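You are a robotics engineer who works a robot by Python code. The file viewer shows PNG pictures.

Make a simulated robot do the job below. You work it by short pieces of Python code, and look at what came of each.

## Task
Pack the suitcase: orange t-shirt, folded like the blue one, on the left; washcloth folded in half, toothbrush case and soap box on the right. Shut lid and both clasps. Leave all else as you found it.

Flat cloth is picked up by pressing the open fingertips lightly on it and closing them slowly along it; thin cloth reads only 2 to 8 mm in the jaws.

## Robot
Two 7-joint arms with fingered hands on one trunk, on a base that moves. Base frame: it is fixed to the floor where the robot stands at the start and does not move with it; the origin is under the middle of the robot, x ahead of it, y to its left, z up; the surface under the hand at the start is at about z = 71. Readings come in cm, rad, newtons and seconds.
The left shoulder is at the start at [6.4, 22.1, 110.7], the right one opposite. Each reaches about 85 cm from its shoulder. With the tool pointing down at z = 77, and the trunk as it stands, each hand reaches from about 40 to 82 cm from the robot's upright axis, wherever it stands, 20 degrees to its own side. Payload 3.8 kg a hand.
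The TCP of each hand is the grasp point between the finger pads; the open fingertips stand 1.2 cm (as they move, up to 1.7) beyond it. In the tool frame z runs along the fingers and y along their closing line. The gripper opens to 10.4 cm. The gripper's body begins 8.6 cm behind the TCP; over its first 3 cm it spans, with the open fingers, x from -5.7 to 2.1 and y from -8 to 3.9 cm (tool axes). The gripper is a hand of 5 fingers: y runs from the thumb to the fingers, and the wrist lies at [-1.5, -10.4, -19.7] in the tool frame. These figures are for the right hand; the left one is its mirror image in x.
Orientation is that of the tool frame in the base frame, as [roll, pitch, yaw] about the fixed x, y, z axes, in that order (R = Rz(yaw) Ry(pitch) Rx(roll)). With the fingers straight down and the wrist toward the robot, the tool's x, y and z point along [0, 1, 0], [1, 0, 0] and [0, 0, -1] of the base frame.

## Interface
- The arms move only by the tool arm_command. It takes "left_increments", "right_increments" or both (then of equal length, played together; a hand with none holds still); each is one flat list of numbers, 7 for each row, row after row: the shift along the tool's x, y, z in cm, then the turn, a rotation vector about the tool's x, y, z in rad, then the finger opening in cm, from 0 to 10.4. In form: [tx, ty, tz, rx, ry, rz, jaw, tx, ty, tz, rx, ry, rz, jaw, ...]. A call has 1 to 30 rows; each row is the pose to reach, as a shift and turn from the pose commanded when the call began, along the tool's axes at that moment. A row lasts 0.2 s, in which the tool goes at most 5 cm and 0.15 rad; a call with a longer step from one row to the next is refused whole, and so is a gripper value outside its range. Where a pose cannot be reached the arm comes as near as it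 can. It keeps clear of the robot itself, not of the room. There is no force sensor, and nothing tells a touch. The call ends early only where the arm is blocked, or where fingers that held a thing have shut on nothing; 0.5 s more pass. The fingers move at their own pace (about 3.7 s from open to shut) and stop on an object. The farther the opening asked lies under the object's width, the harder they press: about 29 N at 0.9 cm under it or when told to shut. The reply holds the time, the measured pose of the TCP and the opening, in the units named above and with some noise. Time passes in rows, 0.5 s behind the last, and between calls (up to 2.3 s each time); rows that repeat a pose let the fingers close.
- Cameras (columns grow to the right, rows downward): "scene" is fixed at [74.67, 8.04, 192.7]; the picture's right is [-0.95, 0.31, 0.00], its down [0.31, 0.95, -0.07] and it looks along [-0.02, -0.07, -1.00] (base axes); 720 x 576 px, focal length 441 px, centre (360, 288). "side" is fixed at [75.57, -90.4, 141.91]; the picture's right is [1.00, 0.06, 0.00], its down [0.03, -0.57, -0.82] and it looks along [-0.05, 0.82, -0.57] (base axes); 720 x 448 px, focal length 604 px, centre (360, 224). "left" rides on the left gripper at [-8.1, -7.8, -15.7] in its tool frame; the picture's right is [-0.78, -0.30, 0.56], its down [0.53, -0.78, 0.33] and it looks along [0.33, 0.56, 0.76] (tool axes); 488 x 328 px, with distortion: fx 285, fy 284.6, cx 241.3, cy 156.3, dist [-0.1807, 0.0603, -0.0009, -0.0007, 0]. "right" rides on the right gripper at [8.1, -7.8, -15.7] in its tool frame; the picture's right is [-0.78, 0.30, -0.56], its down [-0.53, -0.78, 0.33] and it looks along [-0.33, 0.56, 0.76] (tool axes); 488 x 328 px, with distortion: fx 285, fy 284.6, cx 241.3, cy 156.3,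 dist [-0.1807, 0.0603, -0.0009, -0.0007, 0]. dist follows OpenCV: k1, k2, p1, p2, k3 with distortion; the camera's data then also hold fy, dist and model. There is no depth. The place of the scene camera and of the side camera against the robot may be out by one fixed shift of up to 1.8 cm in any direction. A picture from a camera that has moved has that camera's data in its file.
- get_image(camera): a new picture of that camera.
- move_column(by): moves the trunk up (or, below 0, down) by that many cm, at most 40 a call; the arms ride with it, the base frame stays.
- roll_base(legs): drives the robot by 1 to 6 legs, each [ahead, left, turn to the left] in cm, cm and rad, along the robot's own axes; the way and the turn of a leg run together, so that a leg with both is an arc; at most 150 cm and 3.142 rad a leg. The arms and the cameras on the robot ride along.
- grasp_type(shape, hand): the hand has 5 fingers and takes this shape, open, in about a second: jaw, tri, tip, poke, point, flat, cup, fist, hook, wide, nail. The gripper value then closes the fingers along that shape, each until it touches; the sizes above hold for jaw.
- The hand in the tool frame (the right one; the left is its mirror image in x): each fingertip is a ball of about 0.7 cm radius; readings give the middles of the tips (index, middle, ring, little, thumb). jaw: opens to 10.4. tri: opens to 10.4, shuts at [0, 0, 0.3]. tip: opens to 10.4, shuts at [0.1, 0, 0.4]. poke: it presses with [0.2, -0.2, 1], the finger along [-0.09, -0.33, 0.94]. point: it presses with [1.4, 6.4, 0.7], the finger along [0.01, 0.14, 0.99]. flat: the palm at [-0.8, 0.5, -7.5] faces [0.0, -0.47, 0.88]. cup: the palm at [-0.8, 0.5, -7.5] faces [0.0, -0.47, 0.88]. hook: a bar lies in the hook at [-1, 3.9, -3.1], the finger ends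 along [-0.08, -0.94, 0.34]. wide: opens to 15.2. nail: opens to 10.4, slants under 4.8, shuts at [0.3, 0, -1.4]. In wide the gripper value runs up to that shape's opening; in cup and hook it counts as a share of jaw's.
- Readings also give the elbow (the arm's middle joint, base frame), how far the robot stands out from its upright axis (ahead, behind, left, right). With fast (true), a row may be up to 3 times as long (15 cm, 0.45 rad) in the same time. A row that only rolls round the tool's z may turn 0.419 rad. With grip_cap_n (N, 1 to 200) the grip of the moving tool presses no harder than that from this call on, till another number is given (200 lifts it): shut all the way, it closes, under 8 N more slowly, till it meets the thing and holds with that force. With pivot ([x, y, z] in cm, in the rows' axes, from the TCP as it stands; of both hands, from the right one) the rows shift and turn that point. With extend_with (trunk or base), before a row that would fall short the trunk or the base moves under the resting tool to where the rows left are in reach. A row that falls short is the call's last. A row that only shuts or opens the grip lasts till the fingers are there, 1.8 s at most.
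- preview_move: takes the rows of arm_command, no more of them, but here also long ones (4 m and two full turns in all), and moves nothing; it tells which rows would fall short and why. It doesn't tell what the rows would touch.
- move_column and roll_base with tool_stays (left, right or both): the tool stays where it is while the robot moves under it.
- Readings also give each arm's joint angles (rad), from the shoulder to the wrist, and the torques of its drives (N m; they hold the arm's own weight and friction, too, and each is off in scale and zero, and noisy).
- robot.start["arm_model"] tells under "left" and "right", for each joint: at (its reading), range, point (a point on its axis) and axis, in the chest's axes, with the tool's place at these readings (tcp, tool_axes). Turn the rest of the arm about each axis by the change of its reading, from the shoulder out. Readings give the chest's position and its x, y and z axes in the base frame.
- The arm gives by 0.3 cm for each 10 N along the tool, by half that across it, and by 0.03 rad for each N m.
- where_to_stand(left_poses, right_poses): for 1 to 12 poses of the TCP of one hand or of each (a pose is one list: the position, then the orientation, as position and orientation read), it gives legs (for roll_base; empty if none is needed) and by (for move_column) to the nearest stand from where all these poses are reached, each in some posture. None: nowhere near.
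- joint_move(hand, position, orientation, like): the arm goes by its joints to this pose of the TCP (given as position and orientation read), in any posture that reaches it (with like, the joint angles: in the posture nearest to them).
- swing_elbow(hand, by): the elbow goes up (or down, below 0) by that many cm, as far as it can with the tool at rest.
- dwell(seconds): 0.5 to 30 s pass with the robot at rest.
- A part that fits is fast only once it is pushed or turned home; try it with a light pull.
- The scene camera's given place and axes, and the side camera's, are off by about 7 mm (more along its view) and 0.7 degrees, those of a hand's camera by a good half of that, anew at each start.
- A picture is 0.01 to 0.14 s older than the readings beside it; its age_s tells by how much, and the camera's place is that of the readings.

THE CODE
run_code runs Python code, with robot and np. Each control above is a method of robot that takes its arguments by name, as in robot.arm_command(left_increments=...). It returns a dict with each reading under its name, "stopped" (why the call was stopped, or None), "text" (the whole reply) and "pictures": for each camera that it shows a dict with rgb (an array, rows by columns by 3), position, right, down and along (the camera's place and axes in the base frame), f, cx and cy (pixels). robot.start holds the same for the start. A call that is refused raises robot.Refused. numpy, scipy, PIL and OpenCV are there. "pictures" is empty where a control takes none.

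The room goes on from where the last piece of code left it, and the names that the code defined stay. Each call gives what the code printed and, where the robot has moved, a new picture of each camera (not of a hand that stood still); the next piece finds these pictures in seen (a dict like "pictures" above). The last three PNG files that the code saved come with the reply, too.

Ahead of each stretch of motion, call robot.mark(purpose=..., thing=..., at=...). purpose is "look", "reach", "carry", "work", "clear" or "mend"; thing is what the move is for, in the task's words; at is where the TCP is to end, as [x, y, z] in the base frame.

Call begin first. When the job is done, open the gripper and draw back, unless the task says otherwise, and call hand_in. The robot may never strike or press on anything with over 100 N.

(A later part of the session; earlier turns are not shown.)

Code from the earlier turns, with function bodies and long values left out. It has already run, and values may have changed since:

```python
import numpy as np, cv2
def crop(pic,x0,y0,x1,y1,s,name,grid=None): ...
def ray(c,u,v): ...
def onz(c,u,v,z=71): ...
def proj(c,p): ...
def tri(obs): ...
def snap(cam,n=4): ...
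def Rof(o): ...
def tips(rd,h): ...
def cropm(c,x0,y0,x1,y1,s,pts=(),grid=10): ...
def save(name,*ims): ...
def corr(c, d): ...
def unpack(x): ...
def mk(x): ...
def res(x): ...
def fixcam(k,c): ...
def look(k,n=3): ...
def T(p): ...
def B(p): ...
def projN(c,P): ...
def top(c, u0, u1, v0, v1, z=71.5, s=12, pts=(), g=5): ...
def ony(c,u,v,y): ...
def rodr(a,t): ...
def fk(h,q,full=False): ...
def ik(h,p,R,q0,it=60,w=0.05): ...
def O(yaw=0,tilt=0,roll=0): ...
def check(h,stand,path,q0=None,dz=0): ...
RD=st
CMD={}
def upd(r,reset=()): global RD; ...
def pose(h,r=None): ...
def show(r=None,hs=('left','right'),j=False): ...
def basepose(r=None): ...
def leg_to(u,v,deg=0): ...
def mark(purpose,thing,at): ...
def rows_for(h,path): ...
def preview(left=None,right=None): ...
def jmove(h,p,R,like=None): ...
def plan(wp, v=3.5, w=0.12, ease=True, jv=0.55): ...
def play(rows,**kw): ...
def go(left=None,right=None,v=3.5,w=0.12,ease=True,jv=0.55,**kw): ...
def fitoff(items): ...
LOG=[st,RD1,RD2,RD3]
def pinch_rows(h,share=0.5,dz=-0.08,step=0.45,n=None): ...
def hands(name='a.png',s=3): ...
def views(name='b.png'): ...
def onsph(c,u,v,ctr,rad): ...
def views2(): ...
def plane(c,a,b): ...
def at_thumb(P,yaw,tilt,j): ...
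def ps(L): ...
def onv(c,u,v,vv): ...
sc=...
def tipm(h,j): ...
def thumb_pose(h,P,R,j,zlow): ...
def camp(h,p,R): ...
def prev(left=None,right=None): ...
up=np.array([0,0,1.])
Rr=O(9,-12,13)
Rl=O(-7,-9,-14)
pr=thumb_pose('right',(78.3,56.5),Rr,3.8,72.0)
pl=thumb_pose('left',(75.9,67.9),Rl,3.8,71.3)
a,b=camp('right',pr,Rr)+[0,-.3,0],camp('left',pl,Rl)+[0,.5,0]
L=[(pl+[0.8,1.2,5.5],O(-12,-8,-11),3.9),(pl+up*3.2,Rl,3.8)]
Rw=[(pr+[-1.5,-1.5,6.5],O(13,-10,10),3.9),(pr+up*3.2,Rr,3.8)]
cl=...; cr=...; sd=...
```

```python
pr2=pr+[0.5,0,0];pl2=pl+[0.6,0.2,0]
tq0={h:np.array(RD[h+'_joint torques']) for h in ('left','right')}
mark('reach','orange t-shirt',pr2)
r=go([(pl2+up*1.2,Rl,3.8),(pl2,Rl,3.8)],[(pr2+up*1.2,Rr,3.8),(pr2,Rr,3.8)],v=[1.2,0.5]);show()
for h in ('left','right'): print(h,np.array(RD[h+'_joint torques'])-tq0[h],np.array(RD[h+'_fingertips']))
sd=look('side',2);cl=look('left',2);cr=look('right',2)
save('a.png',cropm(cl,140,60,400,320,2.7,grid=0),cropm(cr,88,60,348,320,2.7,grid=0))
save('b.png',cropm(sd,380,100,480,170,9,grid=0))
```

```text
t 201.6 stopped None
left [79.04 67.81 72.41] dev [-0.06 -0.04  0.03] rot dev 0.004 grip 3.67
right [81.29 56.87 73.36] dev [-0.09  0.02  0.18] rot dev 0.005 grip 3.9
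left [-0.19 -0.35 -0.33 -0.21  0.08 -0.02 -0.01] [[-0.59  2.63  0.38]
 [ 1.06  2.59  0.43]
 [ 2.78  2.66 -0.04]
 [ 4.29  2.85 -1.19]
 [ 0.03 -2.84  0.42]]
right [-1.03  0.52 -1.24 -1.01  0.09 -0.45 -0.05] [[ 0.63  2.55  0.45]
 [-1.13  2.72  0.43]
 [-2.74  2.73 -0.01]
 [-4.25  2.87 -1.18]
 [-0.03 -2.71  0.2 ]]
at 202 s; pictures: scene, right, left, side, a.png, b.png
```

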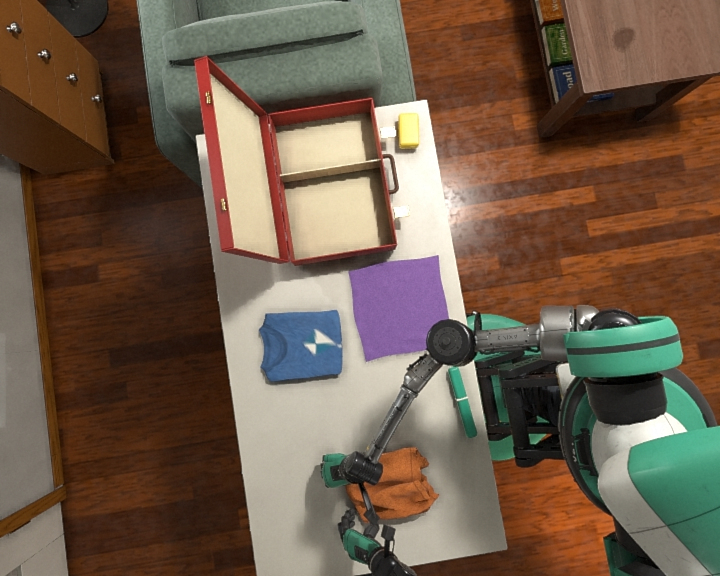

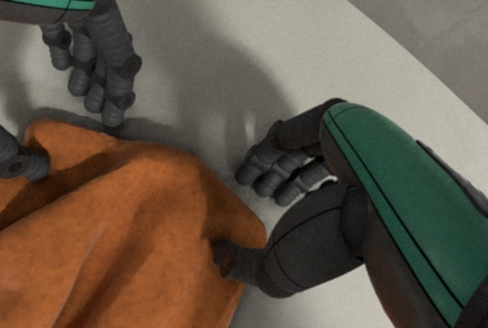

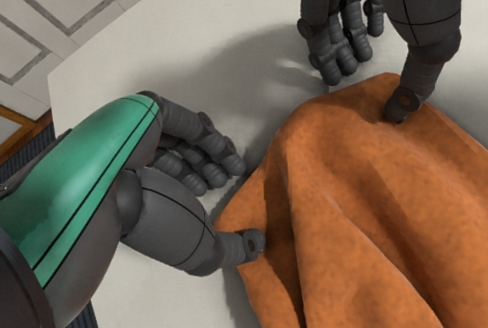

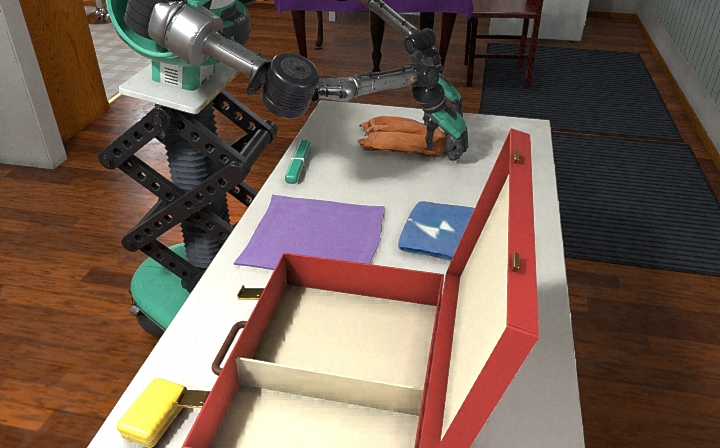

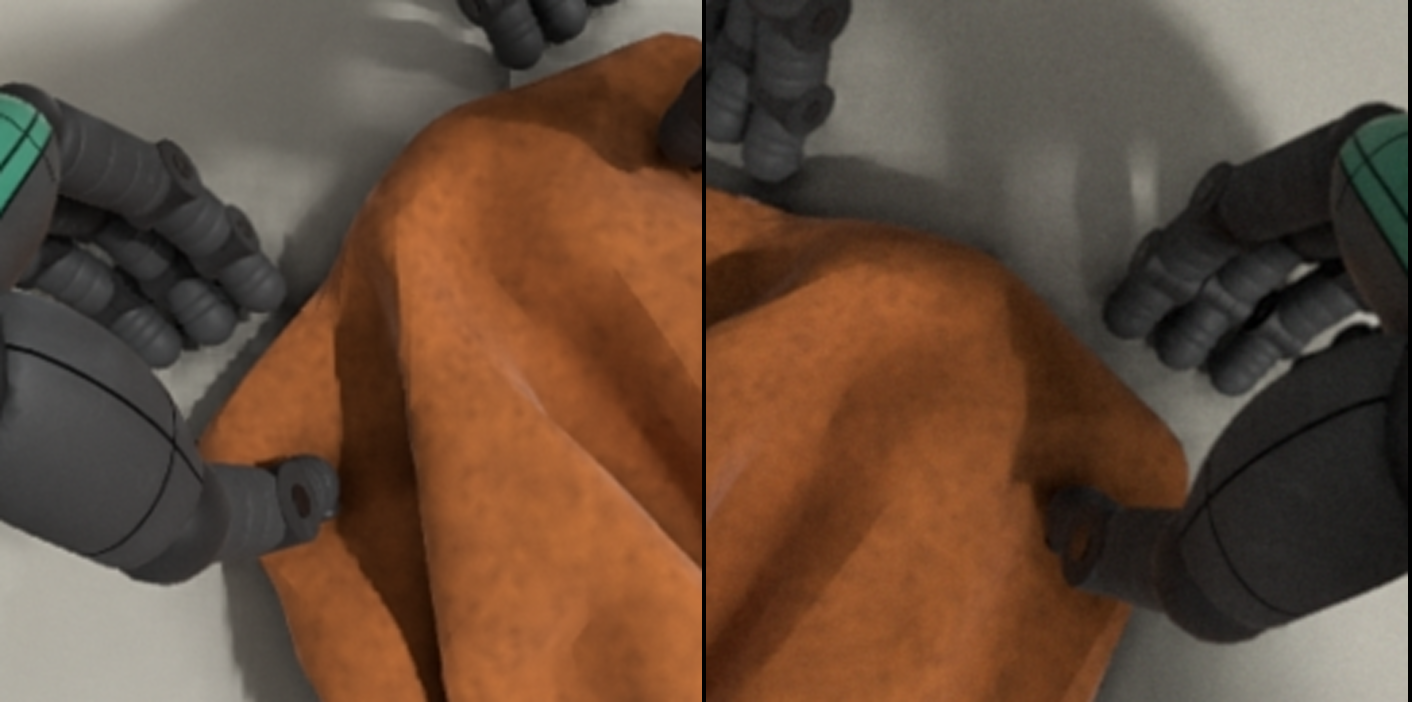

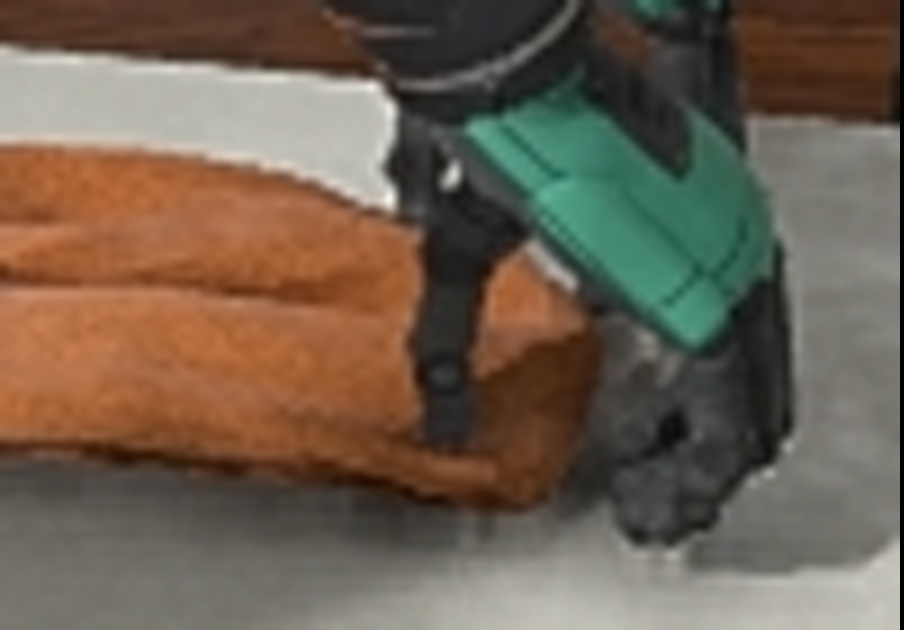

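```python
def scoop(h,share,dz0,dz1):
    rows=pinch_rows(h,share,0);n=len(rows)
    return [(p+[0,0,dz0+(dz1-dz0)*min(1,(i+1)/(n-2))],R,j) for i,(p,R,j) in enumerate(rows)]
rl=scoop('left',-0.42,-0.15,-0.38);rr=scoop('right',-0.42,0.0,-0.2)
mark('reach','orange t-shirt',rr[-1][0])
r=play({'left':rl,'right':rr},grip_cap_n=28);show()
for h in ('left','right'): print(h,np.array(RD[h+'_joint torques'])-tq0[h],np.array(RD[h+'_fingertips']))
sd=look('side',2);cl=look('left',2);cr=look('right',2)
save('a.png',cropm(cl,140,60,400,320,2.7,grid=0),cropm(cr,88,60,348,320,2.7,grid=0))
save('b.png',cropm(sd,380,100,480,170,9,grid=0))
```

```text
t 204.0 stopped None
left [77.69 68.01 72.1 ] dev [-0.03 -0.01  0.1 ] rot dev 0.004 grip 1.17
right [79.9  56.63 73.1 ] dev [-0.11 -0.    0.12] rot dev 0.004 grip 1.05
left [-1.12 -0.09 -0.92 -0.09  0.19 -0.22 -0.08] [[-0.59  1.21  0.34]
 [ 1.07  1.25  0.31]
 [ 2.71  1.   -0.04]
 [ 4.32  1.15 -1.15]
 [-0.23 -0.11 -0.06]]
right [-1.56  0.04 -0.87 -0.29  0.33 -0.49 -0.13] [[ 0.78  1.45  0.35]
 [-1.08  1.34  0.36]
 [-2.69  0.93  0.04]
 [-4.31  1.11 -1.18]
 [ 0.31 -0.37 -0.14]]
at 204 s; pictures: scene, right, left, side, a.png, b.png
```

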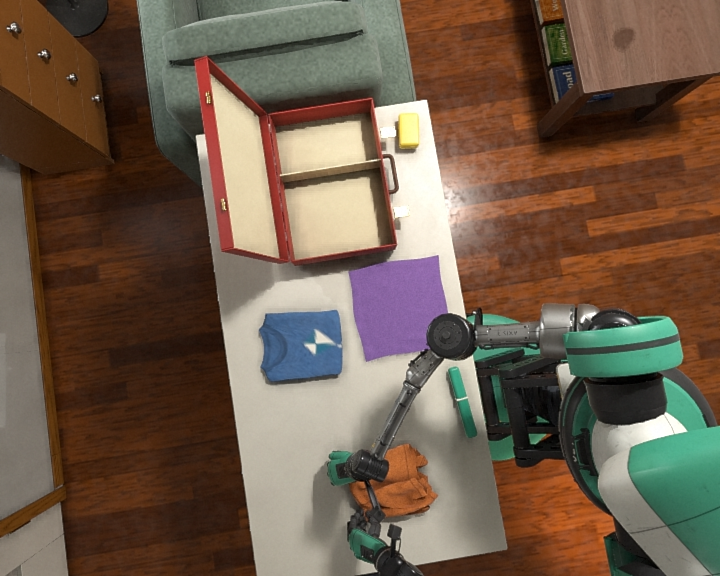

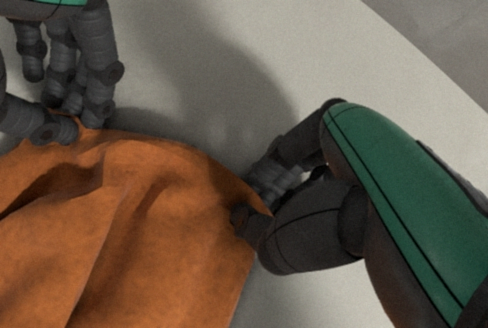

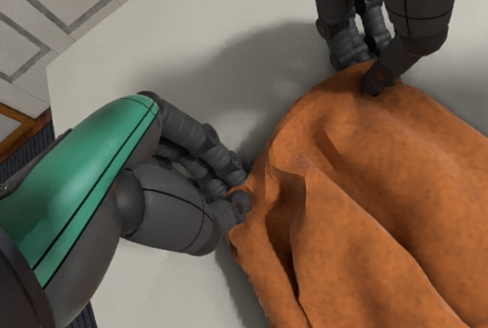

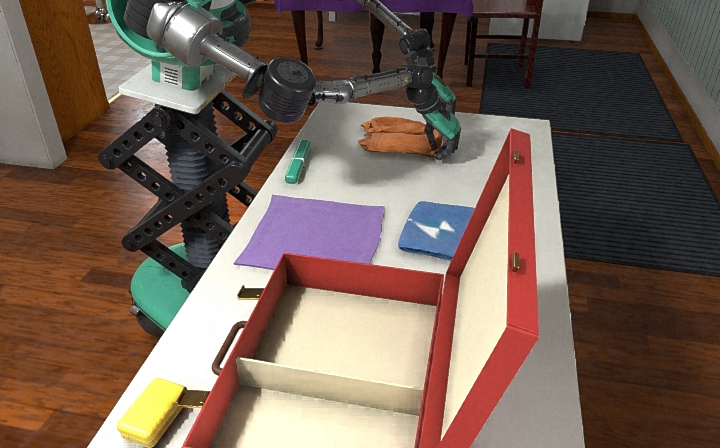

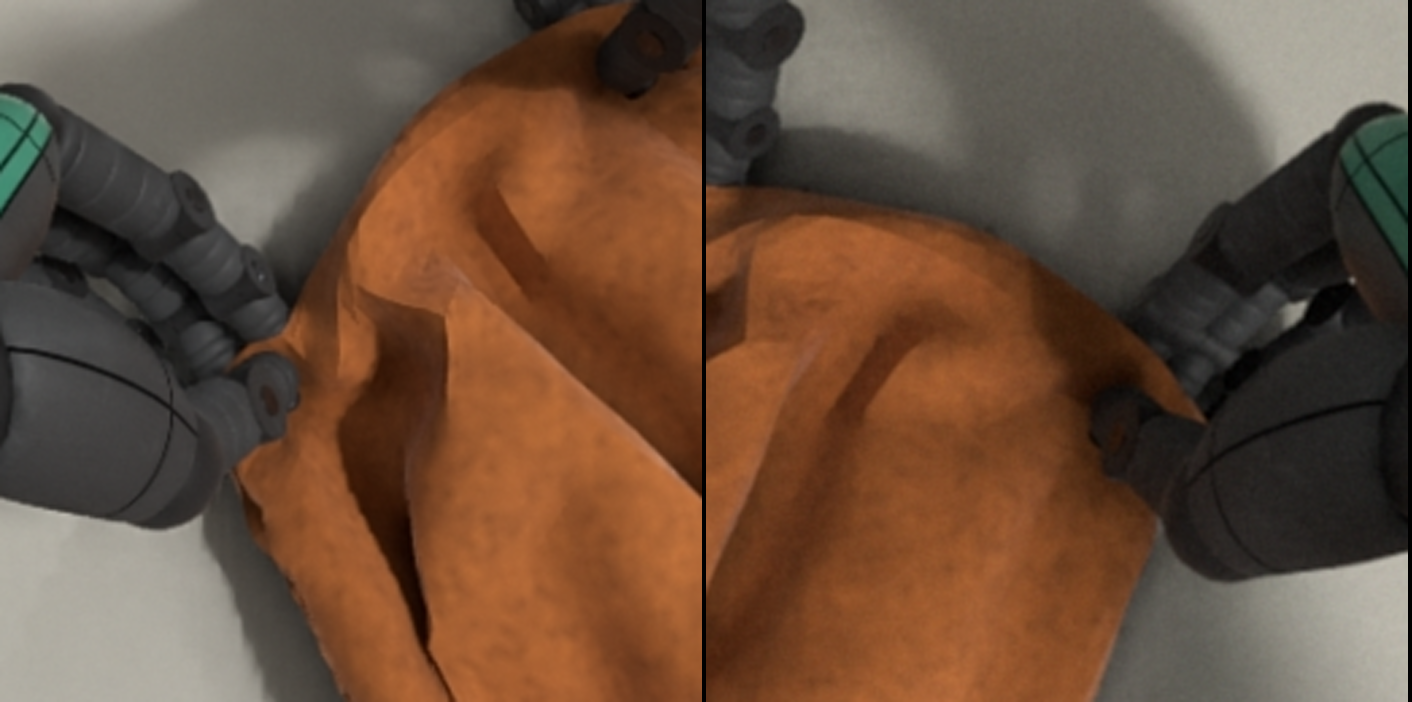

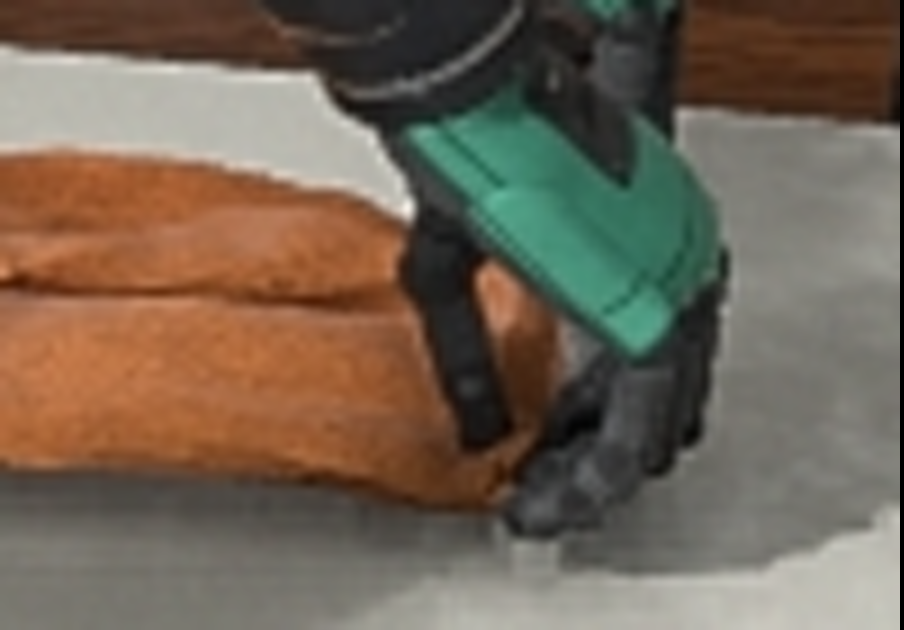

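```python
L=[((77.6,68.2,75),O(-8,-9,-13),0),((75.5,68.5,84),O(-14,-7,-10),0)]
Rw=[((79.0,56.5,75.8),O(10,-11,12),0),((75.8,56.2,84.7),O(15,-9,10),0)]
for l,r_ in zip(L,Rw):
    a,b=camp('right',np.array(r_[0]),r_[1])+[0,-.3,0],camp('left',np.array(l[0]),l[1])+[0,.5,0];print(np.linalg.norm(a-b))
if prev(L,Rw):
    mark('carry','orange t-shirt',Rw[-1][0])
    r=go(L,Rw,v=[1.0,1.6]);show()
    sd=look('side',2);cl=look('left',2);cr=look('right',2)
    save('a.png',cropm(cl,100,0,488,328,1.8,grid=0),cropm(cr,0,0,388,328,1.8,grid=0))
    save('b.png',cropm(sd,340,40,500,180,6,grid=0))
```

```text
5.4539264471376745
5.750875281593857
every row is in reach
t 207.0 stopped None
left [75.41 68.51 84.01] dev [-0.09  0.01  0.01] rot dev 0.005 grip 0.16
right [75.69 56.23 84.76] dev [-0.11  0.03  0.06] rot dev 0.008 grip 0.7
at 207 s; pictures: scene, right, left, side, a.png, b.png
```

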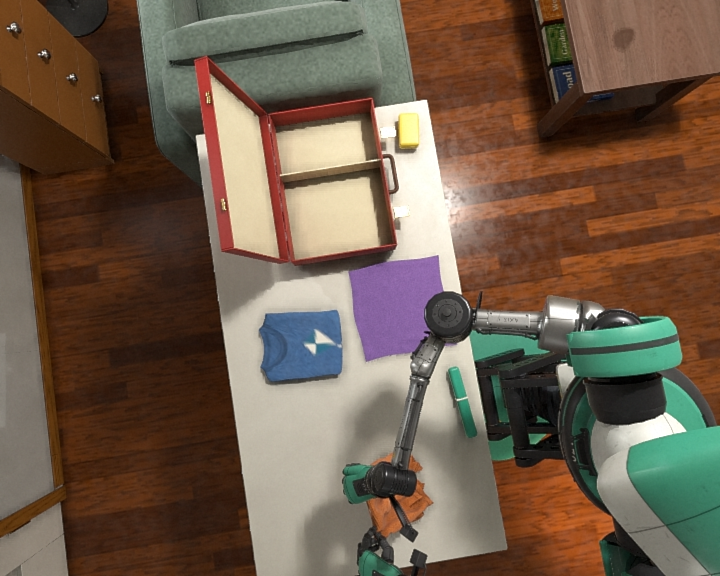

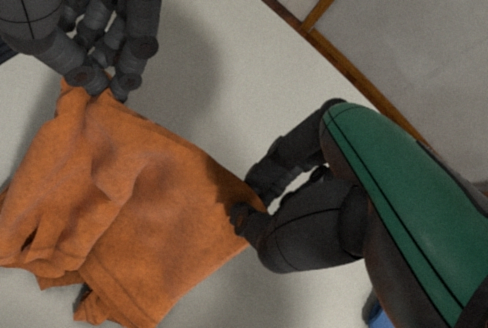

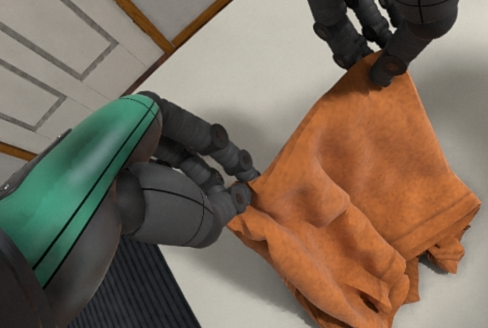

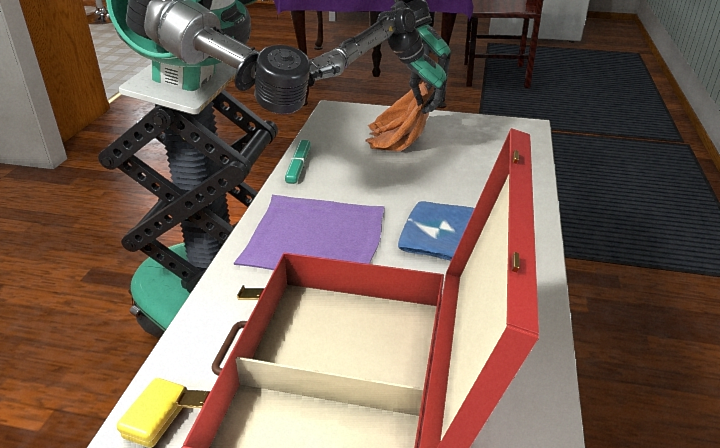

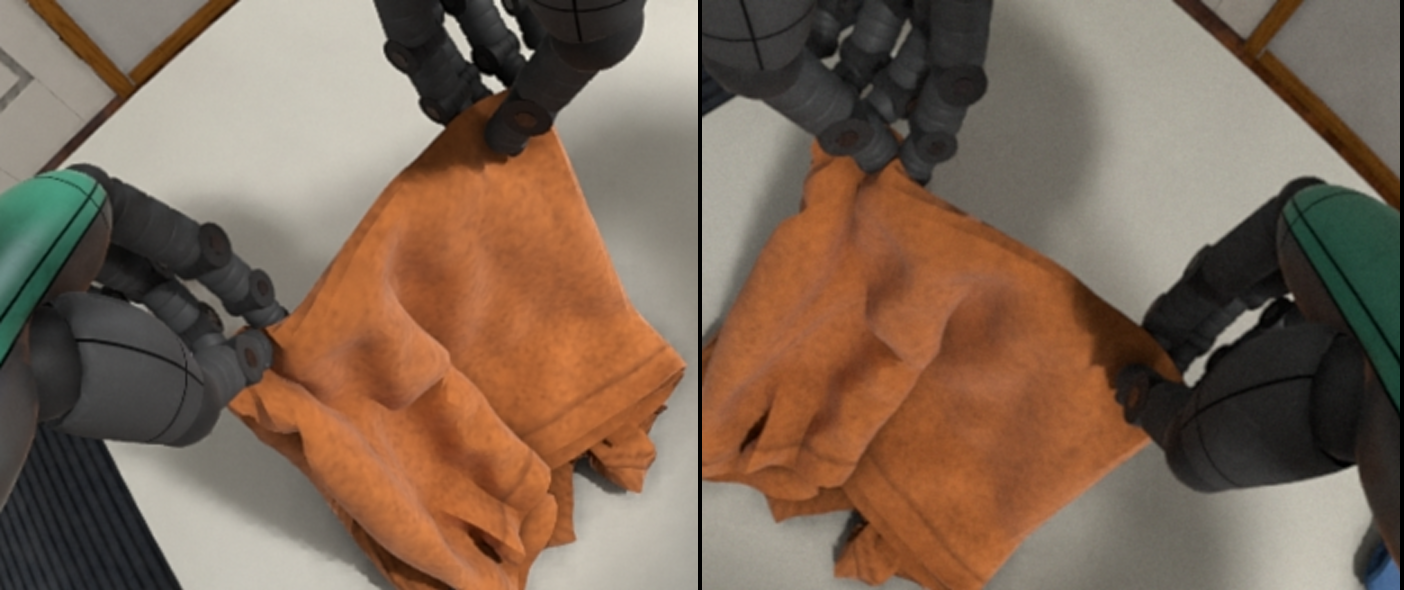

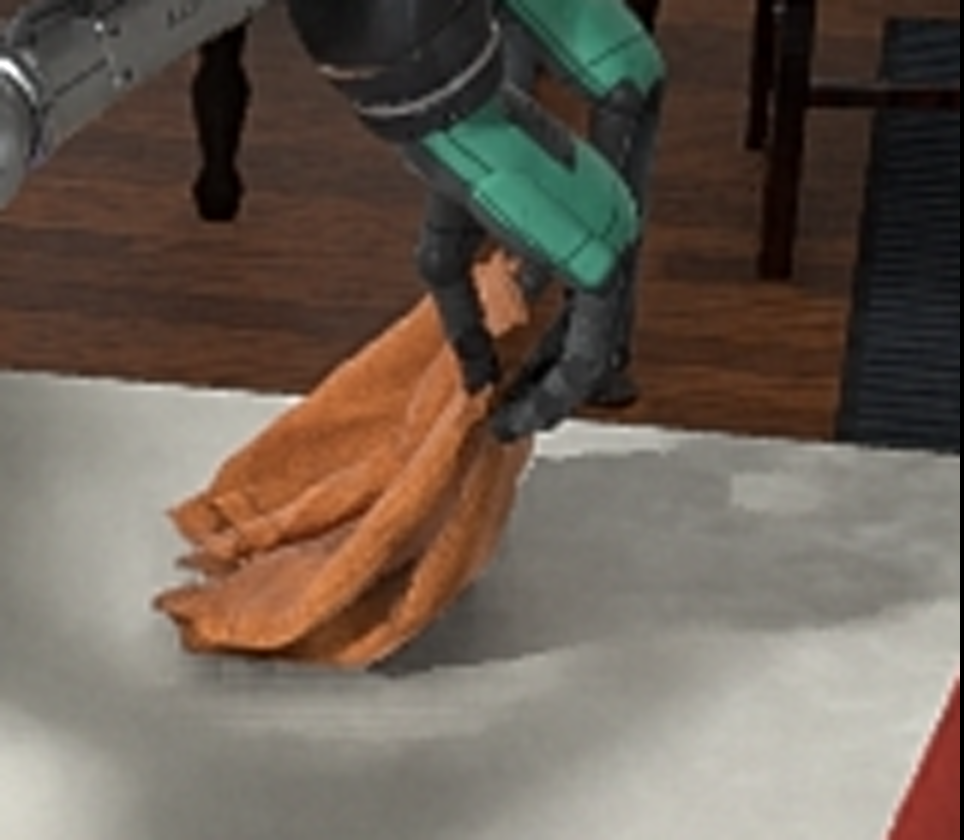

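```python
L=[((73.5,68.5,92),O(-17,-4,-8),0),((73,68.5,100),O(-19,-2,-7),0)]
Rw=[((73.6,56.2,92.7),O(18,-5,8),0),((73.1,56.2,100.7),O(19,-3,7),0)]
for l,r_ in zip(L,Rw):
    a,b=camp('right',np.array(r_[0]),r_[1])+[0,-.3,0],camp('left',np.array(l[0]),l[1])+[0,.5,0];print(np.linalg.norm(a-b))
if prev(L,Rw):
    mark('carry','orange t-shirt',Rw[-1][0])
    r=go(L,Rw,v=[1.6,1.6]);show(j=True)
    sd=look('side',2);cl=look('left',2);cr=look('right',2)
    save('a.png',cropm(cl,100,0,488,328,1.8,grid=0),cropm(cr,0,0,388,328,1.8,grid=0))
    save('b.png',cropm(sd,340,0,500,170,6,grid=0))
```

```text
5.920300072196244
6.184980774639305
every row is in reach
t 210.1 stopped None
left [72.88 68.49 99.99] dev [-0.12 -0.01 -0.01] rot dev 0.005 grip 0.16
   q [1.812, 1.117, -1.363, 1.972, 1.468, -1.218, 0.6] tq [14.3, -0.8, 7.69, -1.53, -0.51, 0.78, 0.01] 
   tips [[-1.34, 1.03, 0.51], [1.12, 0.64, 0.13], [2.71, 0.24, 0.0], [4.41, 0.54, -1.16], [-0.31, 0.24, -0.1]] elbow [ 42.09  97.78 112.1 ]
right [ 72.94  56.22 100.73] dev [-0.16  0.02  0.03] rot dev 0.003 grip 0.7
   q [1.66, 0.377, -1.178, 1.73, 1.1, -1.504, 0.977] tq [16.25, -1.34, 8.31, -0.96, -0.18, 0.85, -0.01] 
   tips [[0.11, 1.37, 0.35], [-1.14, 1.19, 0.39], [-2.68, 0.53, 0.03], [-4.24, 0.75, -1.2], [0.13, -0.15, -0.12]] elbow [ 55.08  20.43 109.1 ]
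at 211 s; pictures: scene, right, left, side, a.png, b.png
```

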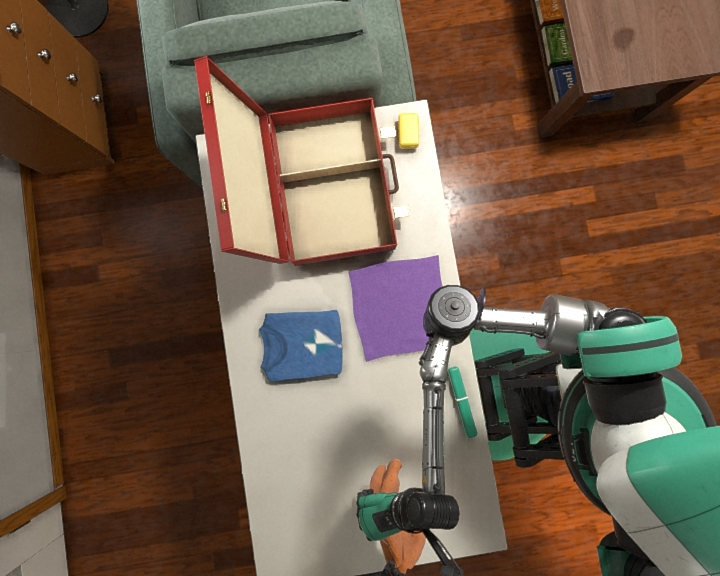

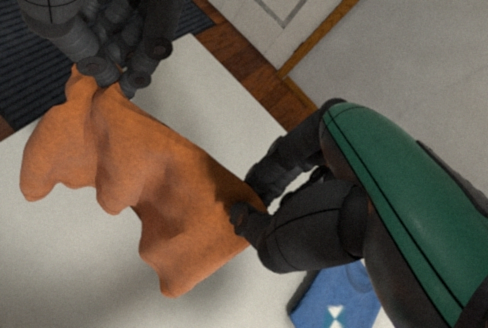

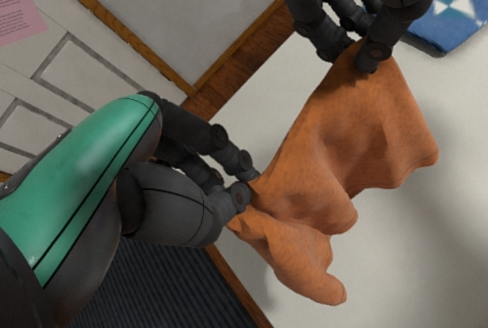

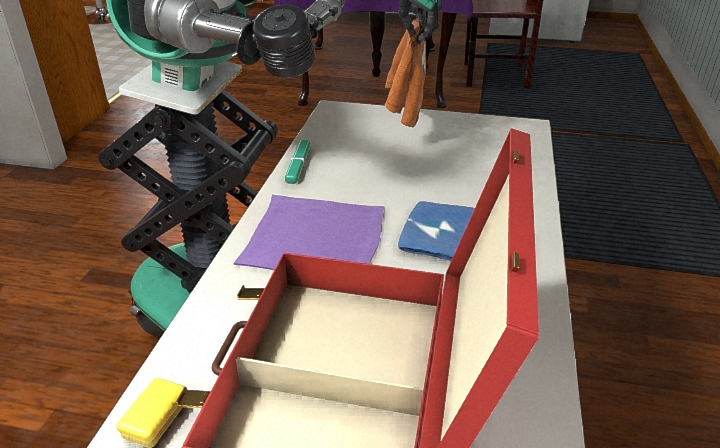

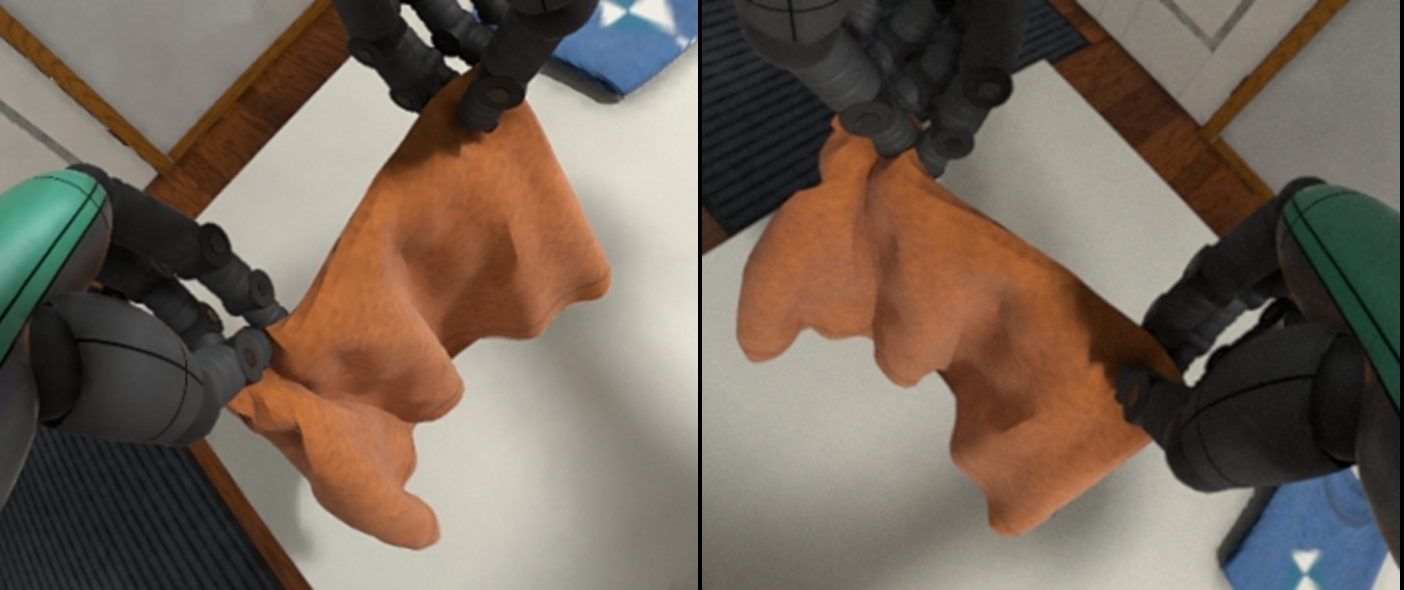

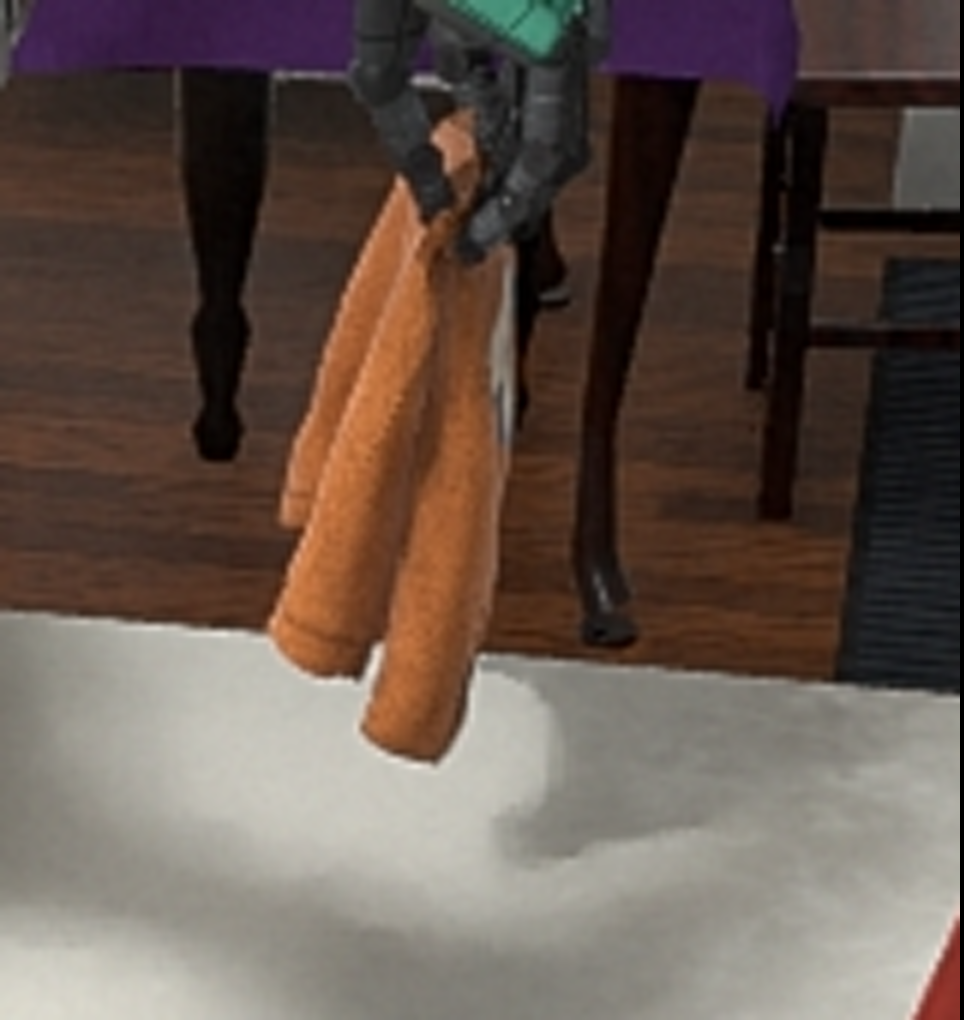

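```python
L=[((73,62,102.5),O(-15,14,-6),0),((73,52,103.5),O(-12,28,-5),0)]
Rw=[((73.1,49.7,103.2),O(15,14,6),0),((73.1,39.7,104.2),O(12,28,5),0)]
for l,r_ in zip(L,Rw):
    a,b=camp('right',np.array(r_[0]),r_[1])+[0,-.3,0],camp('left',np.array(l[0]),l[1])+[0,.5,0];print(np.linalg.norm(a-b))
ok=prev(L,Rw)
# reach of the laying path from the planned stand
for h,s in (('left',1),('right',-1)):
    q=np.array(RD[h+'_joint angles'])
    path=[((71,-10.7+6.15*s,103.5),O(-12*s,28,-5*s)),((84,-10.7+6.15*s,100),O(-12*s,28,-5*s)),((84,-10.7+6.15*s,91),O(-12*s,28,-5*s)),((74,-10.7+6.15*s,83),O(-16*s,18,-5*s)),((64.5,-10.7+6.15*s,77),O(-24*s,0,-3*s))]
    check(h,(18.5,-5.9,0),path,q)
print(robot.start['arm_model']['right'] if 0 else [j['range'] for j in robot.start['arm_model']['right']['joints']] if 'joints' in robot.start['arm_model']['right'] else robot.start['arm_model']['right'].keys())
```

```text
6.724341339496647
6.0872395332626965
every row is in reach
l [ 71.    -4.55 103.5 ] err 0.0 0.00 [ 1.78  0.77 -1.42  2.25  0.61 -1.29  1.38] elbow [ 48.  35. 112.]
l [ 84.    -4.55 100.  ] err 0.0 0.00 [ 1.66  0.62 -1.41  1.76  0.56 -0.99  1.18] elbow [ 50.  31. 109.]
l [84.   -4.55 91.  ] err 0.0 0.00 [ 1.45  0.61 -1.41  1.74  0.33 -0.92  1.26] elbow [ 49.  30. 103.]
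l [74.   -4.55 83.  ] err 0.0 0.00 [ 1.27  0.71 -1.42  1.98  0.33 -1.01  1.24] elbow [ 46.  33. 100.]
l [64.5  -4.55 77.  ] err 0.0 0.00 [ 1.23  0.72 -1.46  2.07  0.59 -1.13  1.06] elbow [46. 33. 99.]
r [ 71.   -16.85 103.5 ] err 0.0 0.00 [ 1.47  1.09 -1.09  2.35  0.7  -1.15  1.12] elbow [ 40. -53. 107.]
r [ 84.   -16.85 100.  ] err 0.0 0.00 [ 1.45  0.85 -1.15  1.85  0.65 -0.93  0.93] elbow [ 46. -48. 105.]
r [ 84.   -16.85  91.  ] err 0.0 0.00 [ 1.26  0.84 -1.18  1.83  0.43 -0.8   1.03] elbow [ 44. -48. 101.]
r [ 74.   -16.85  83.  ] err 0.0 0.00 [ 1.09  0.98 -1.21  2.07  0.43 -0.85  1.05] elbow [ 40. -51. 100.]
r [ 64.5  -16.85  77.  ] err 0.0 0.00 [ 1.08  1.02 -1.3   2.16  0.68 -0.99  0.85] elbow [ 39. -51. 100.]
dict_keys(['at', 'range', 'point', 'axis', 'slides', 'tcp', 'tool_axes'])
at 211 s; pictures: scene, side
```

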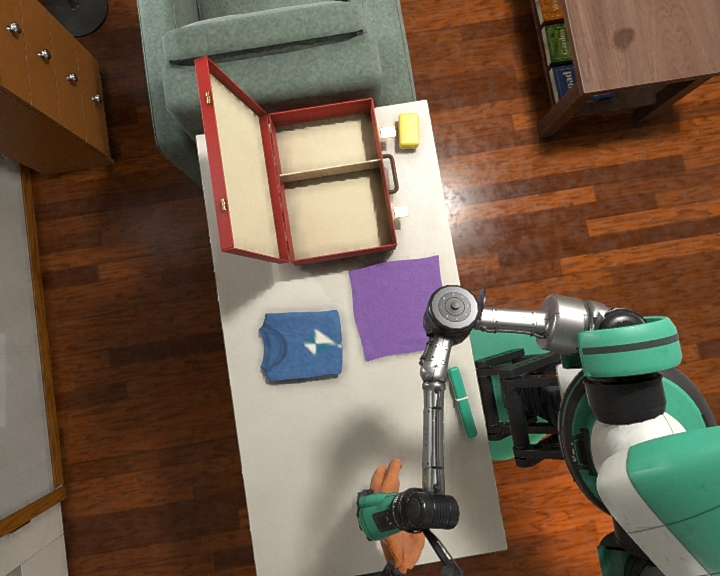

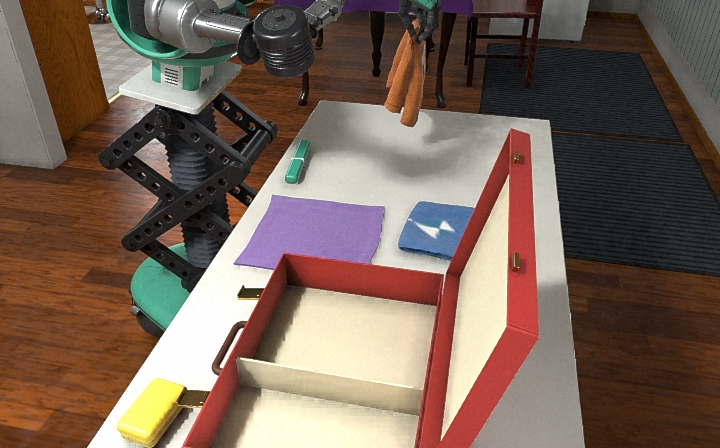

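```python
L=[((75,62,102.5),O(-15,14,-6),0),((77,52,103.5),O(-12,28,-5),0)]
Rw=[((75.1,49.7,103.2),O(15,14,6),0),((77.1,39.7,104.2),O(12,28,5),0)]
if prev(L,Rw):
    mark('carry','orange t-shirt',Rw[-1][0])
    r=go(L,Rw,v=2.0,w=0.06);show(j=True)
    sd=look('side',2);cl=look('left',2);cr=look('right',2);sc=look('scene',2)
    save('a.png',cropm(cl,100,0,488,328,1.8,grid=0),cropm(cr,0,0,388,328,1.8,grid=0))
    save('b.png',cropm(sd,340,0,500,170,6,grid=0))
    save('c.png',cropm(sc,300,380,480,560,5,grid=0))
```

```text
every row is in reach
t 214.0 stopped None
left [ 76.87  52.02 103.55] dev [-0.13  0.02  0.05] rot dev 0.005 grip 0.16
   q [1.78, 0.738, -1.442, 2.11, 0.611, -1.194, 1.333] tq [15.5, 0.48, 7.52, -1.03, -1.64, 0.48, 0.0] 
   tips [[-1.34, 1.03, 0.51], [1.12, 0.64, 0.13], [2.71, 0.24, 0.0], [4.41, 0.54, -1.16], [-0.31, 0.24, -0.1]] elbow [ 50.26  90.35 111.81]
right [ 76.91  39.73 104.27] dev [-0.19  0.03  0.07] rot dev 0.005 grip 0.7
   q [1.475, 1.014, -1.082, 2.203, 0.709, -1.115, 1.04] tq [12.73, 0.11, 8.1, -1.52, -0.54, 0.8, 0.05] 
   tips [[0.11, 1.37, 0.35], [-1.14, 1.19, 0.39], [-2.68, 0.53, 0.03], [-4.24, 0.75, -1.2], [0.13, -0.15, -0.12]] elbow [ 44.22   5.23 107.29]
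at 215 s; pictures: scene, right, left, side, a.png, b.png, c.png
```

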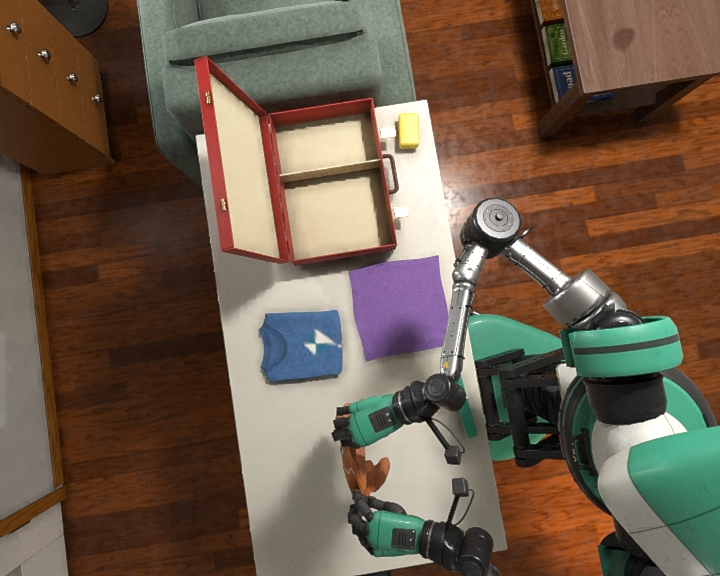

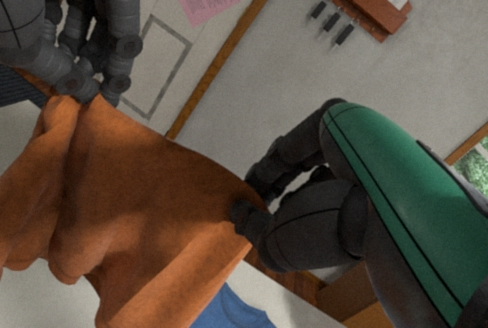

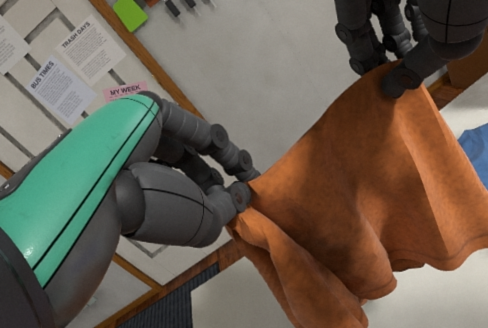

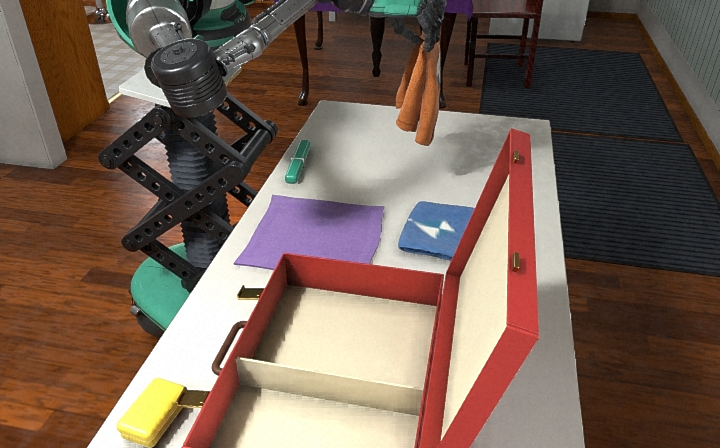

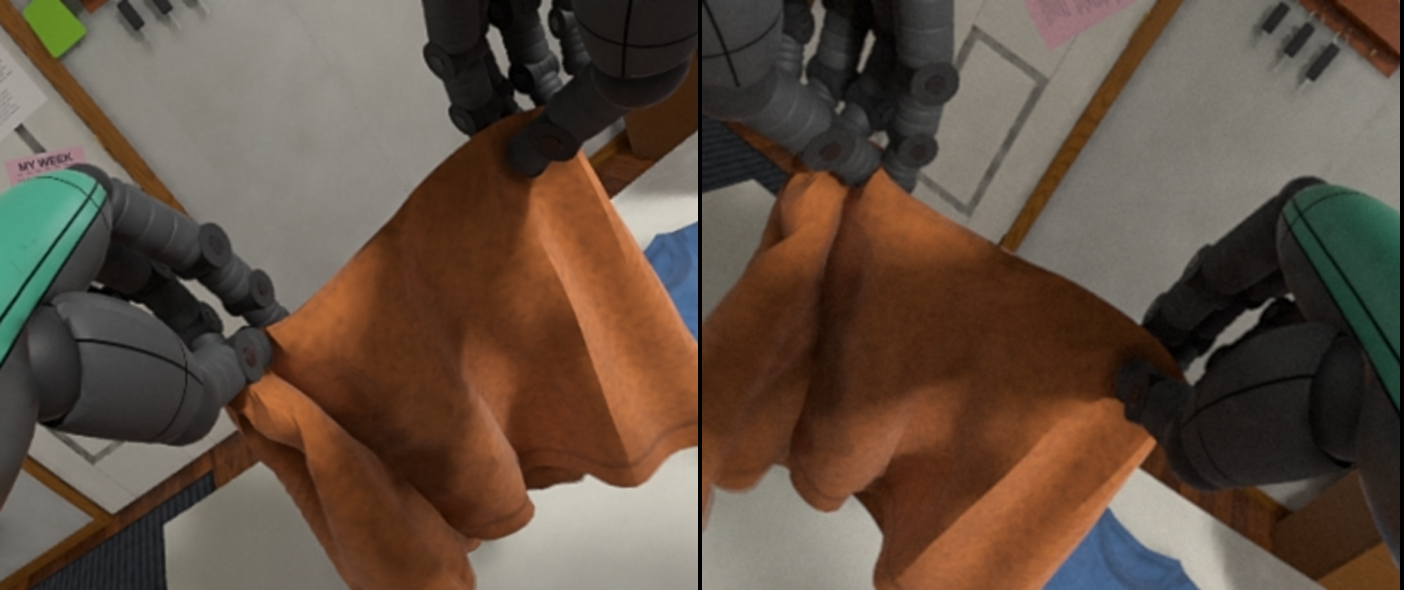

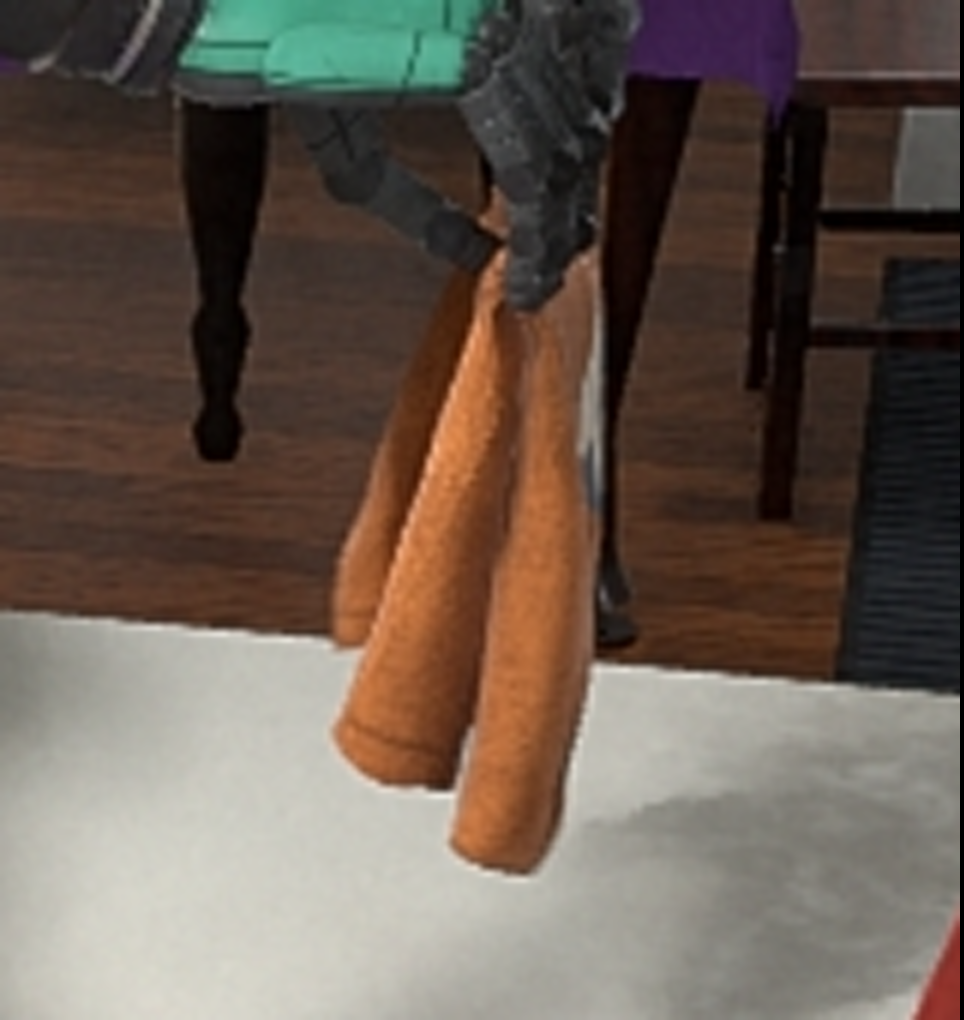

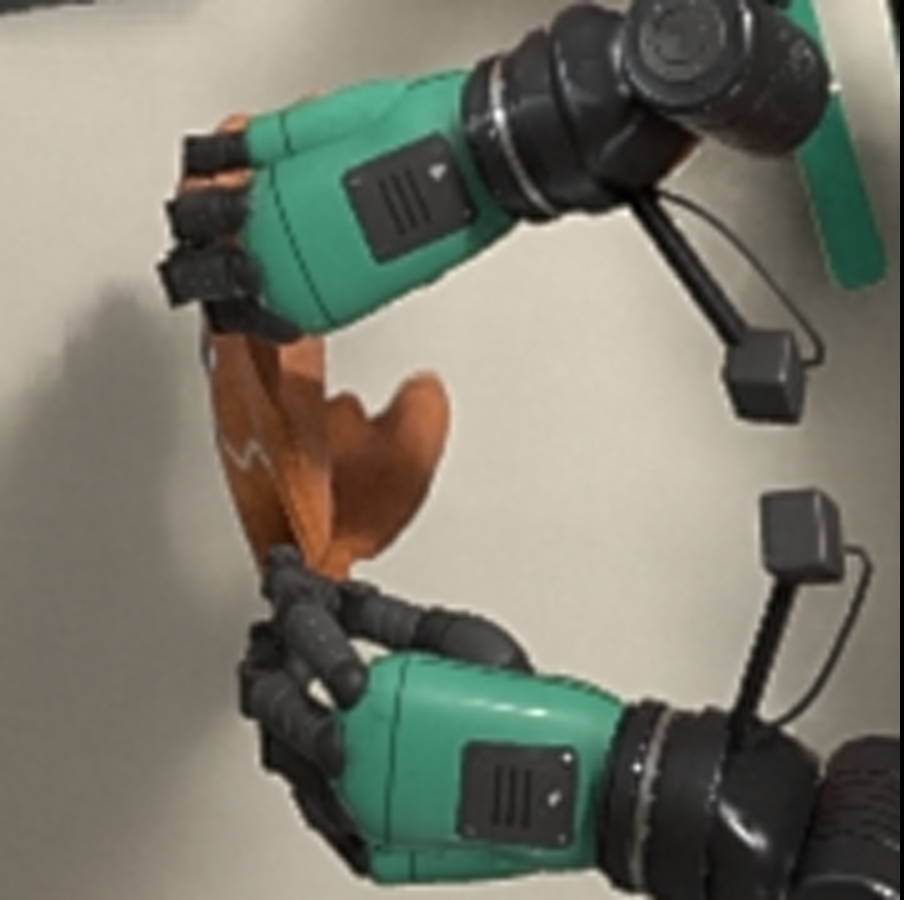

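```python
leg=leg_to(18.5,-5.9,0);print(leg)
mark('carry','orange t-shirt',(75.1,-16.9,104.2))
r=robot.roll_base(legs=[leg]);upd(r,reset=('left','right'));print(r['stopped'],basepose());CMD['left'][2]=0;CMD['right'][2]=0;show(j=True)
sd=look('side',2);cl=look('left',2);cr=look('right',2);sc=look('scene',2)
save('a.png',cropm(cl,100,0,488,328,1.8,grid=0),cropm(cr,0,0,388,328,1.8,grid=0))
save('b.png',cropm(sd,240,60,540,400,3.2,grid=20))
save('c.png',cropm(sc,240,110,440,310,5,grid=20))
```

```text
[-2.0774463705324404, -56.61249835781598, -0.00545049982092885]
None [18.3  -5.1  -0.83]
t 218.6 stopped None
left [ 74.54  -4.45 103.55] dev [0. 0. 0.] rot dev 0.000 grip 0.16
   q [1.78, 0.738, -1.442, 2.11, 0.611, -1.194, 1.332] tq [15.18, 0.5, 8.04, -0.64, -1.59, 0.47, 0.05] 
   tips [[-1.34, 1.03, 0.51], [1.12, 0.64, 0.13], [2.71, 0.24, 0.0], [4.41, 0.54, -1.16], [-0.31, 0.24, -0.1]] elbow [ 48.41  34.17 111.8 ]
right [ 74.45 -16.75 104.25] dev [0. 0. 0.] rot dev 0.000 grip 0.7
   q [1.473, 1.014, -1.08, 2.201, 0.71, -1.112, 1.044] tq [13.17, 0.36, 8.26, -1.5, -0.6, 0.78, 0.03] 
   tips [[0.11, 1.37, 0.35], [-1.14, 1.19, 0.39], [-2.68, 0.53, 0.03], [-4.24, 0.75, -1.2], [0.13, -0.15, -0.12]] elbow [ 41.16 -50.93 107.17]
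at 219 s; pictures: scene, right, left, side, a.png, b.png, c.png
```

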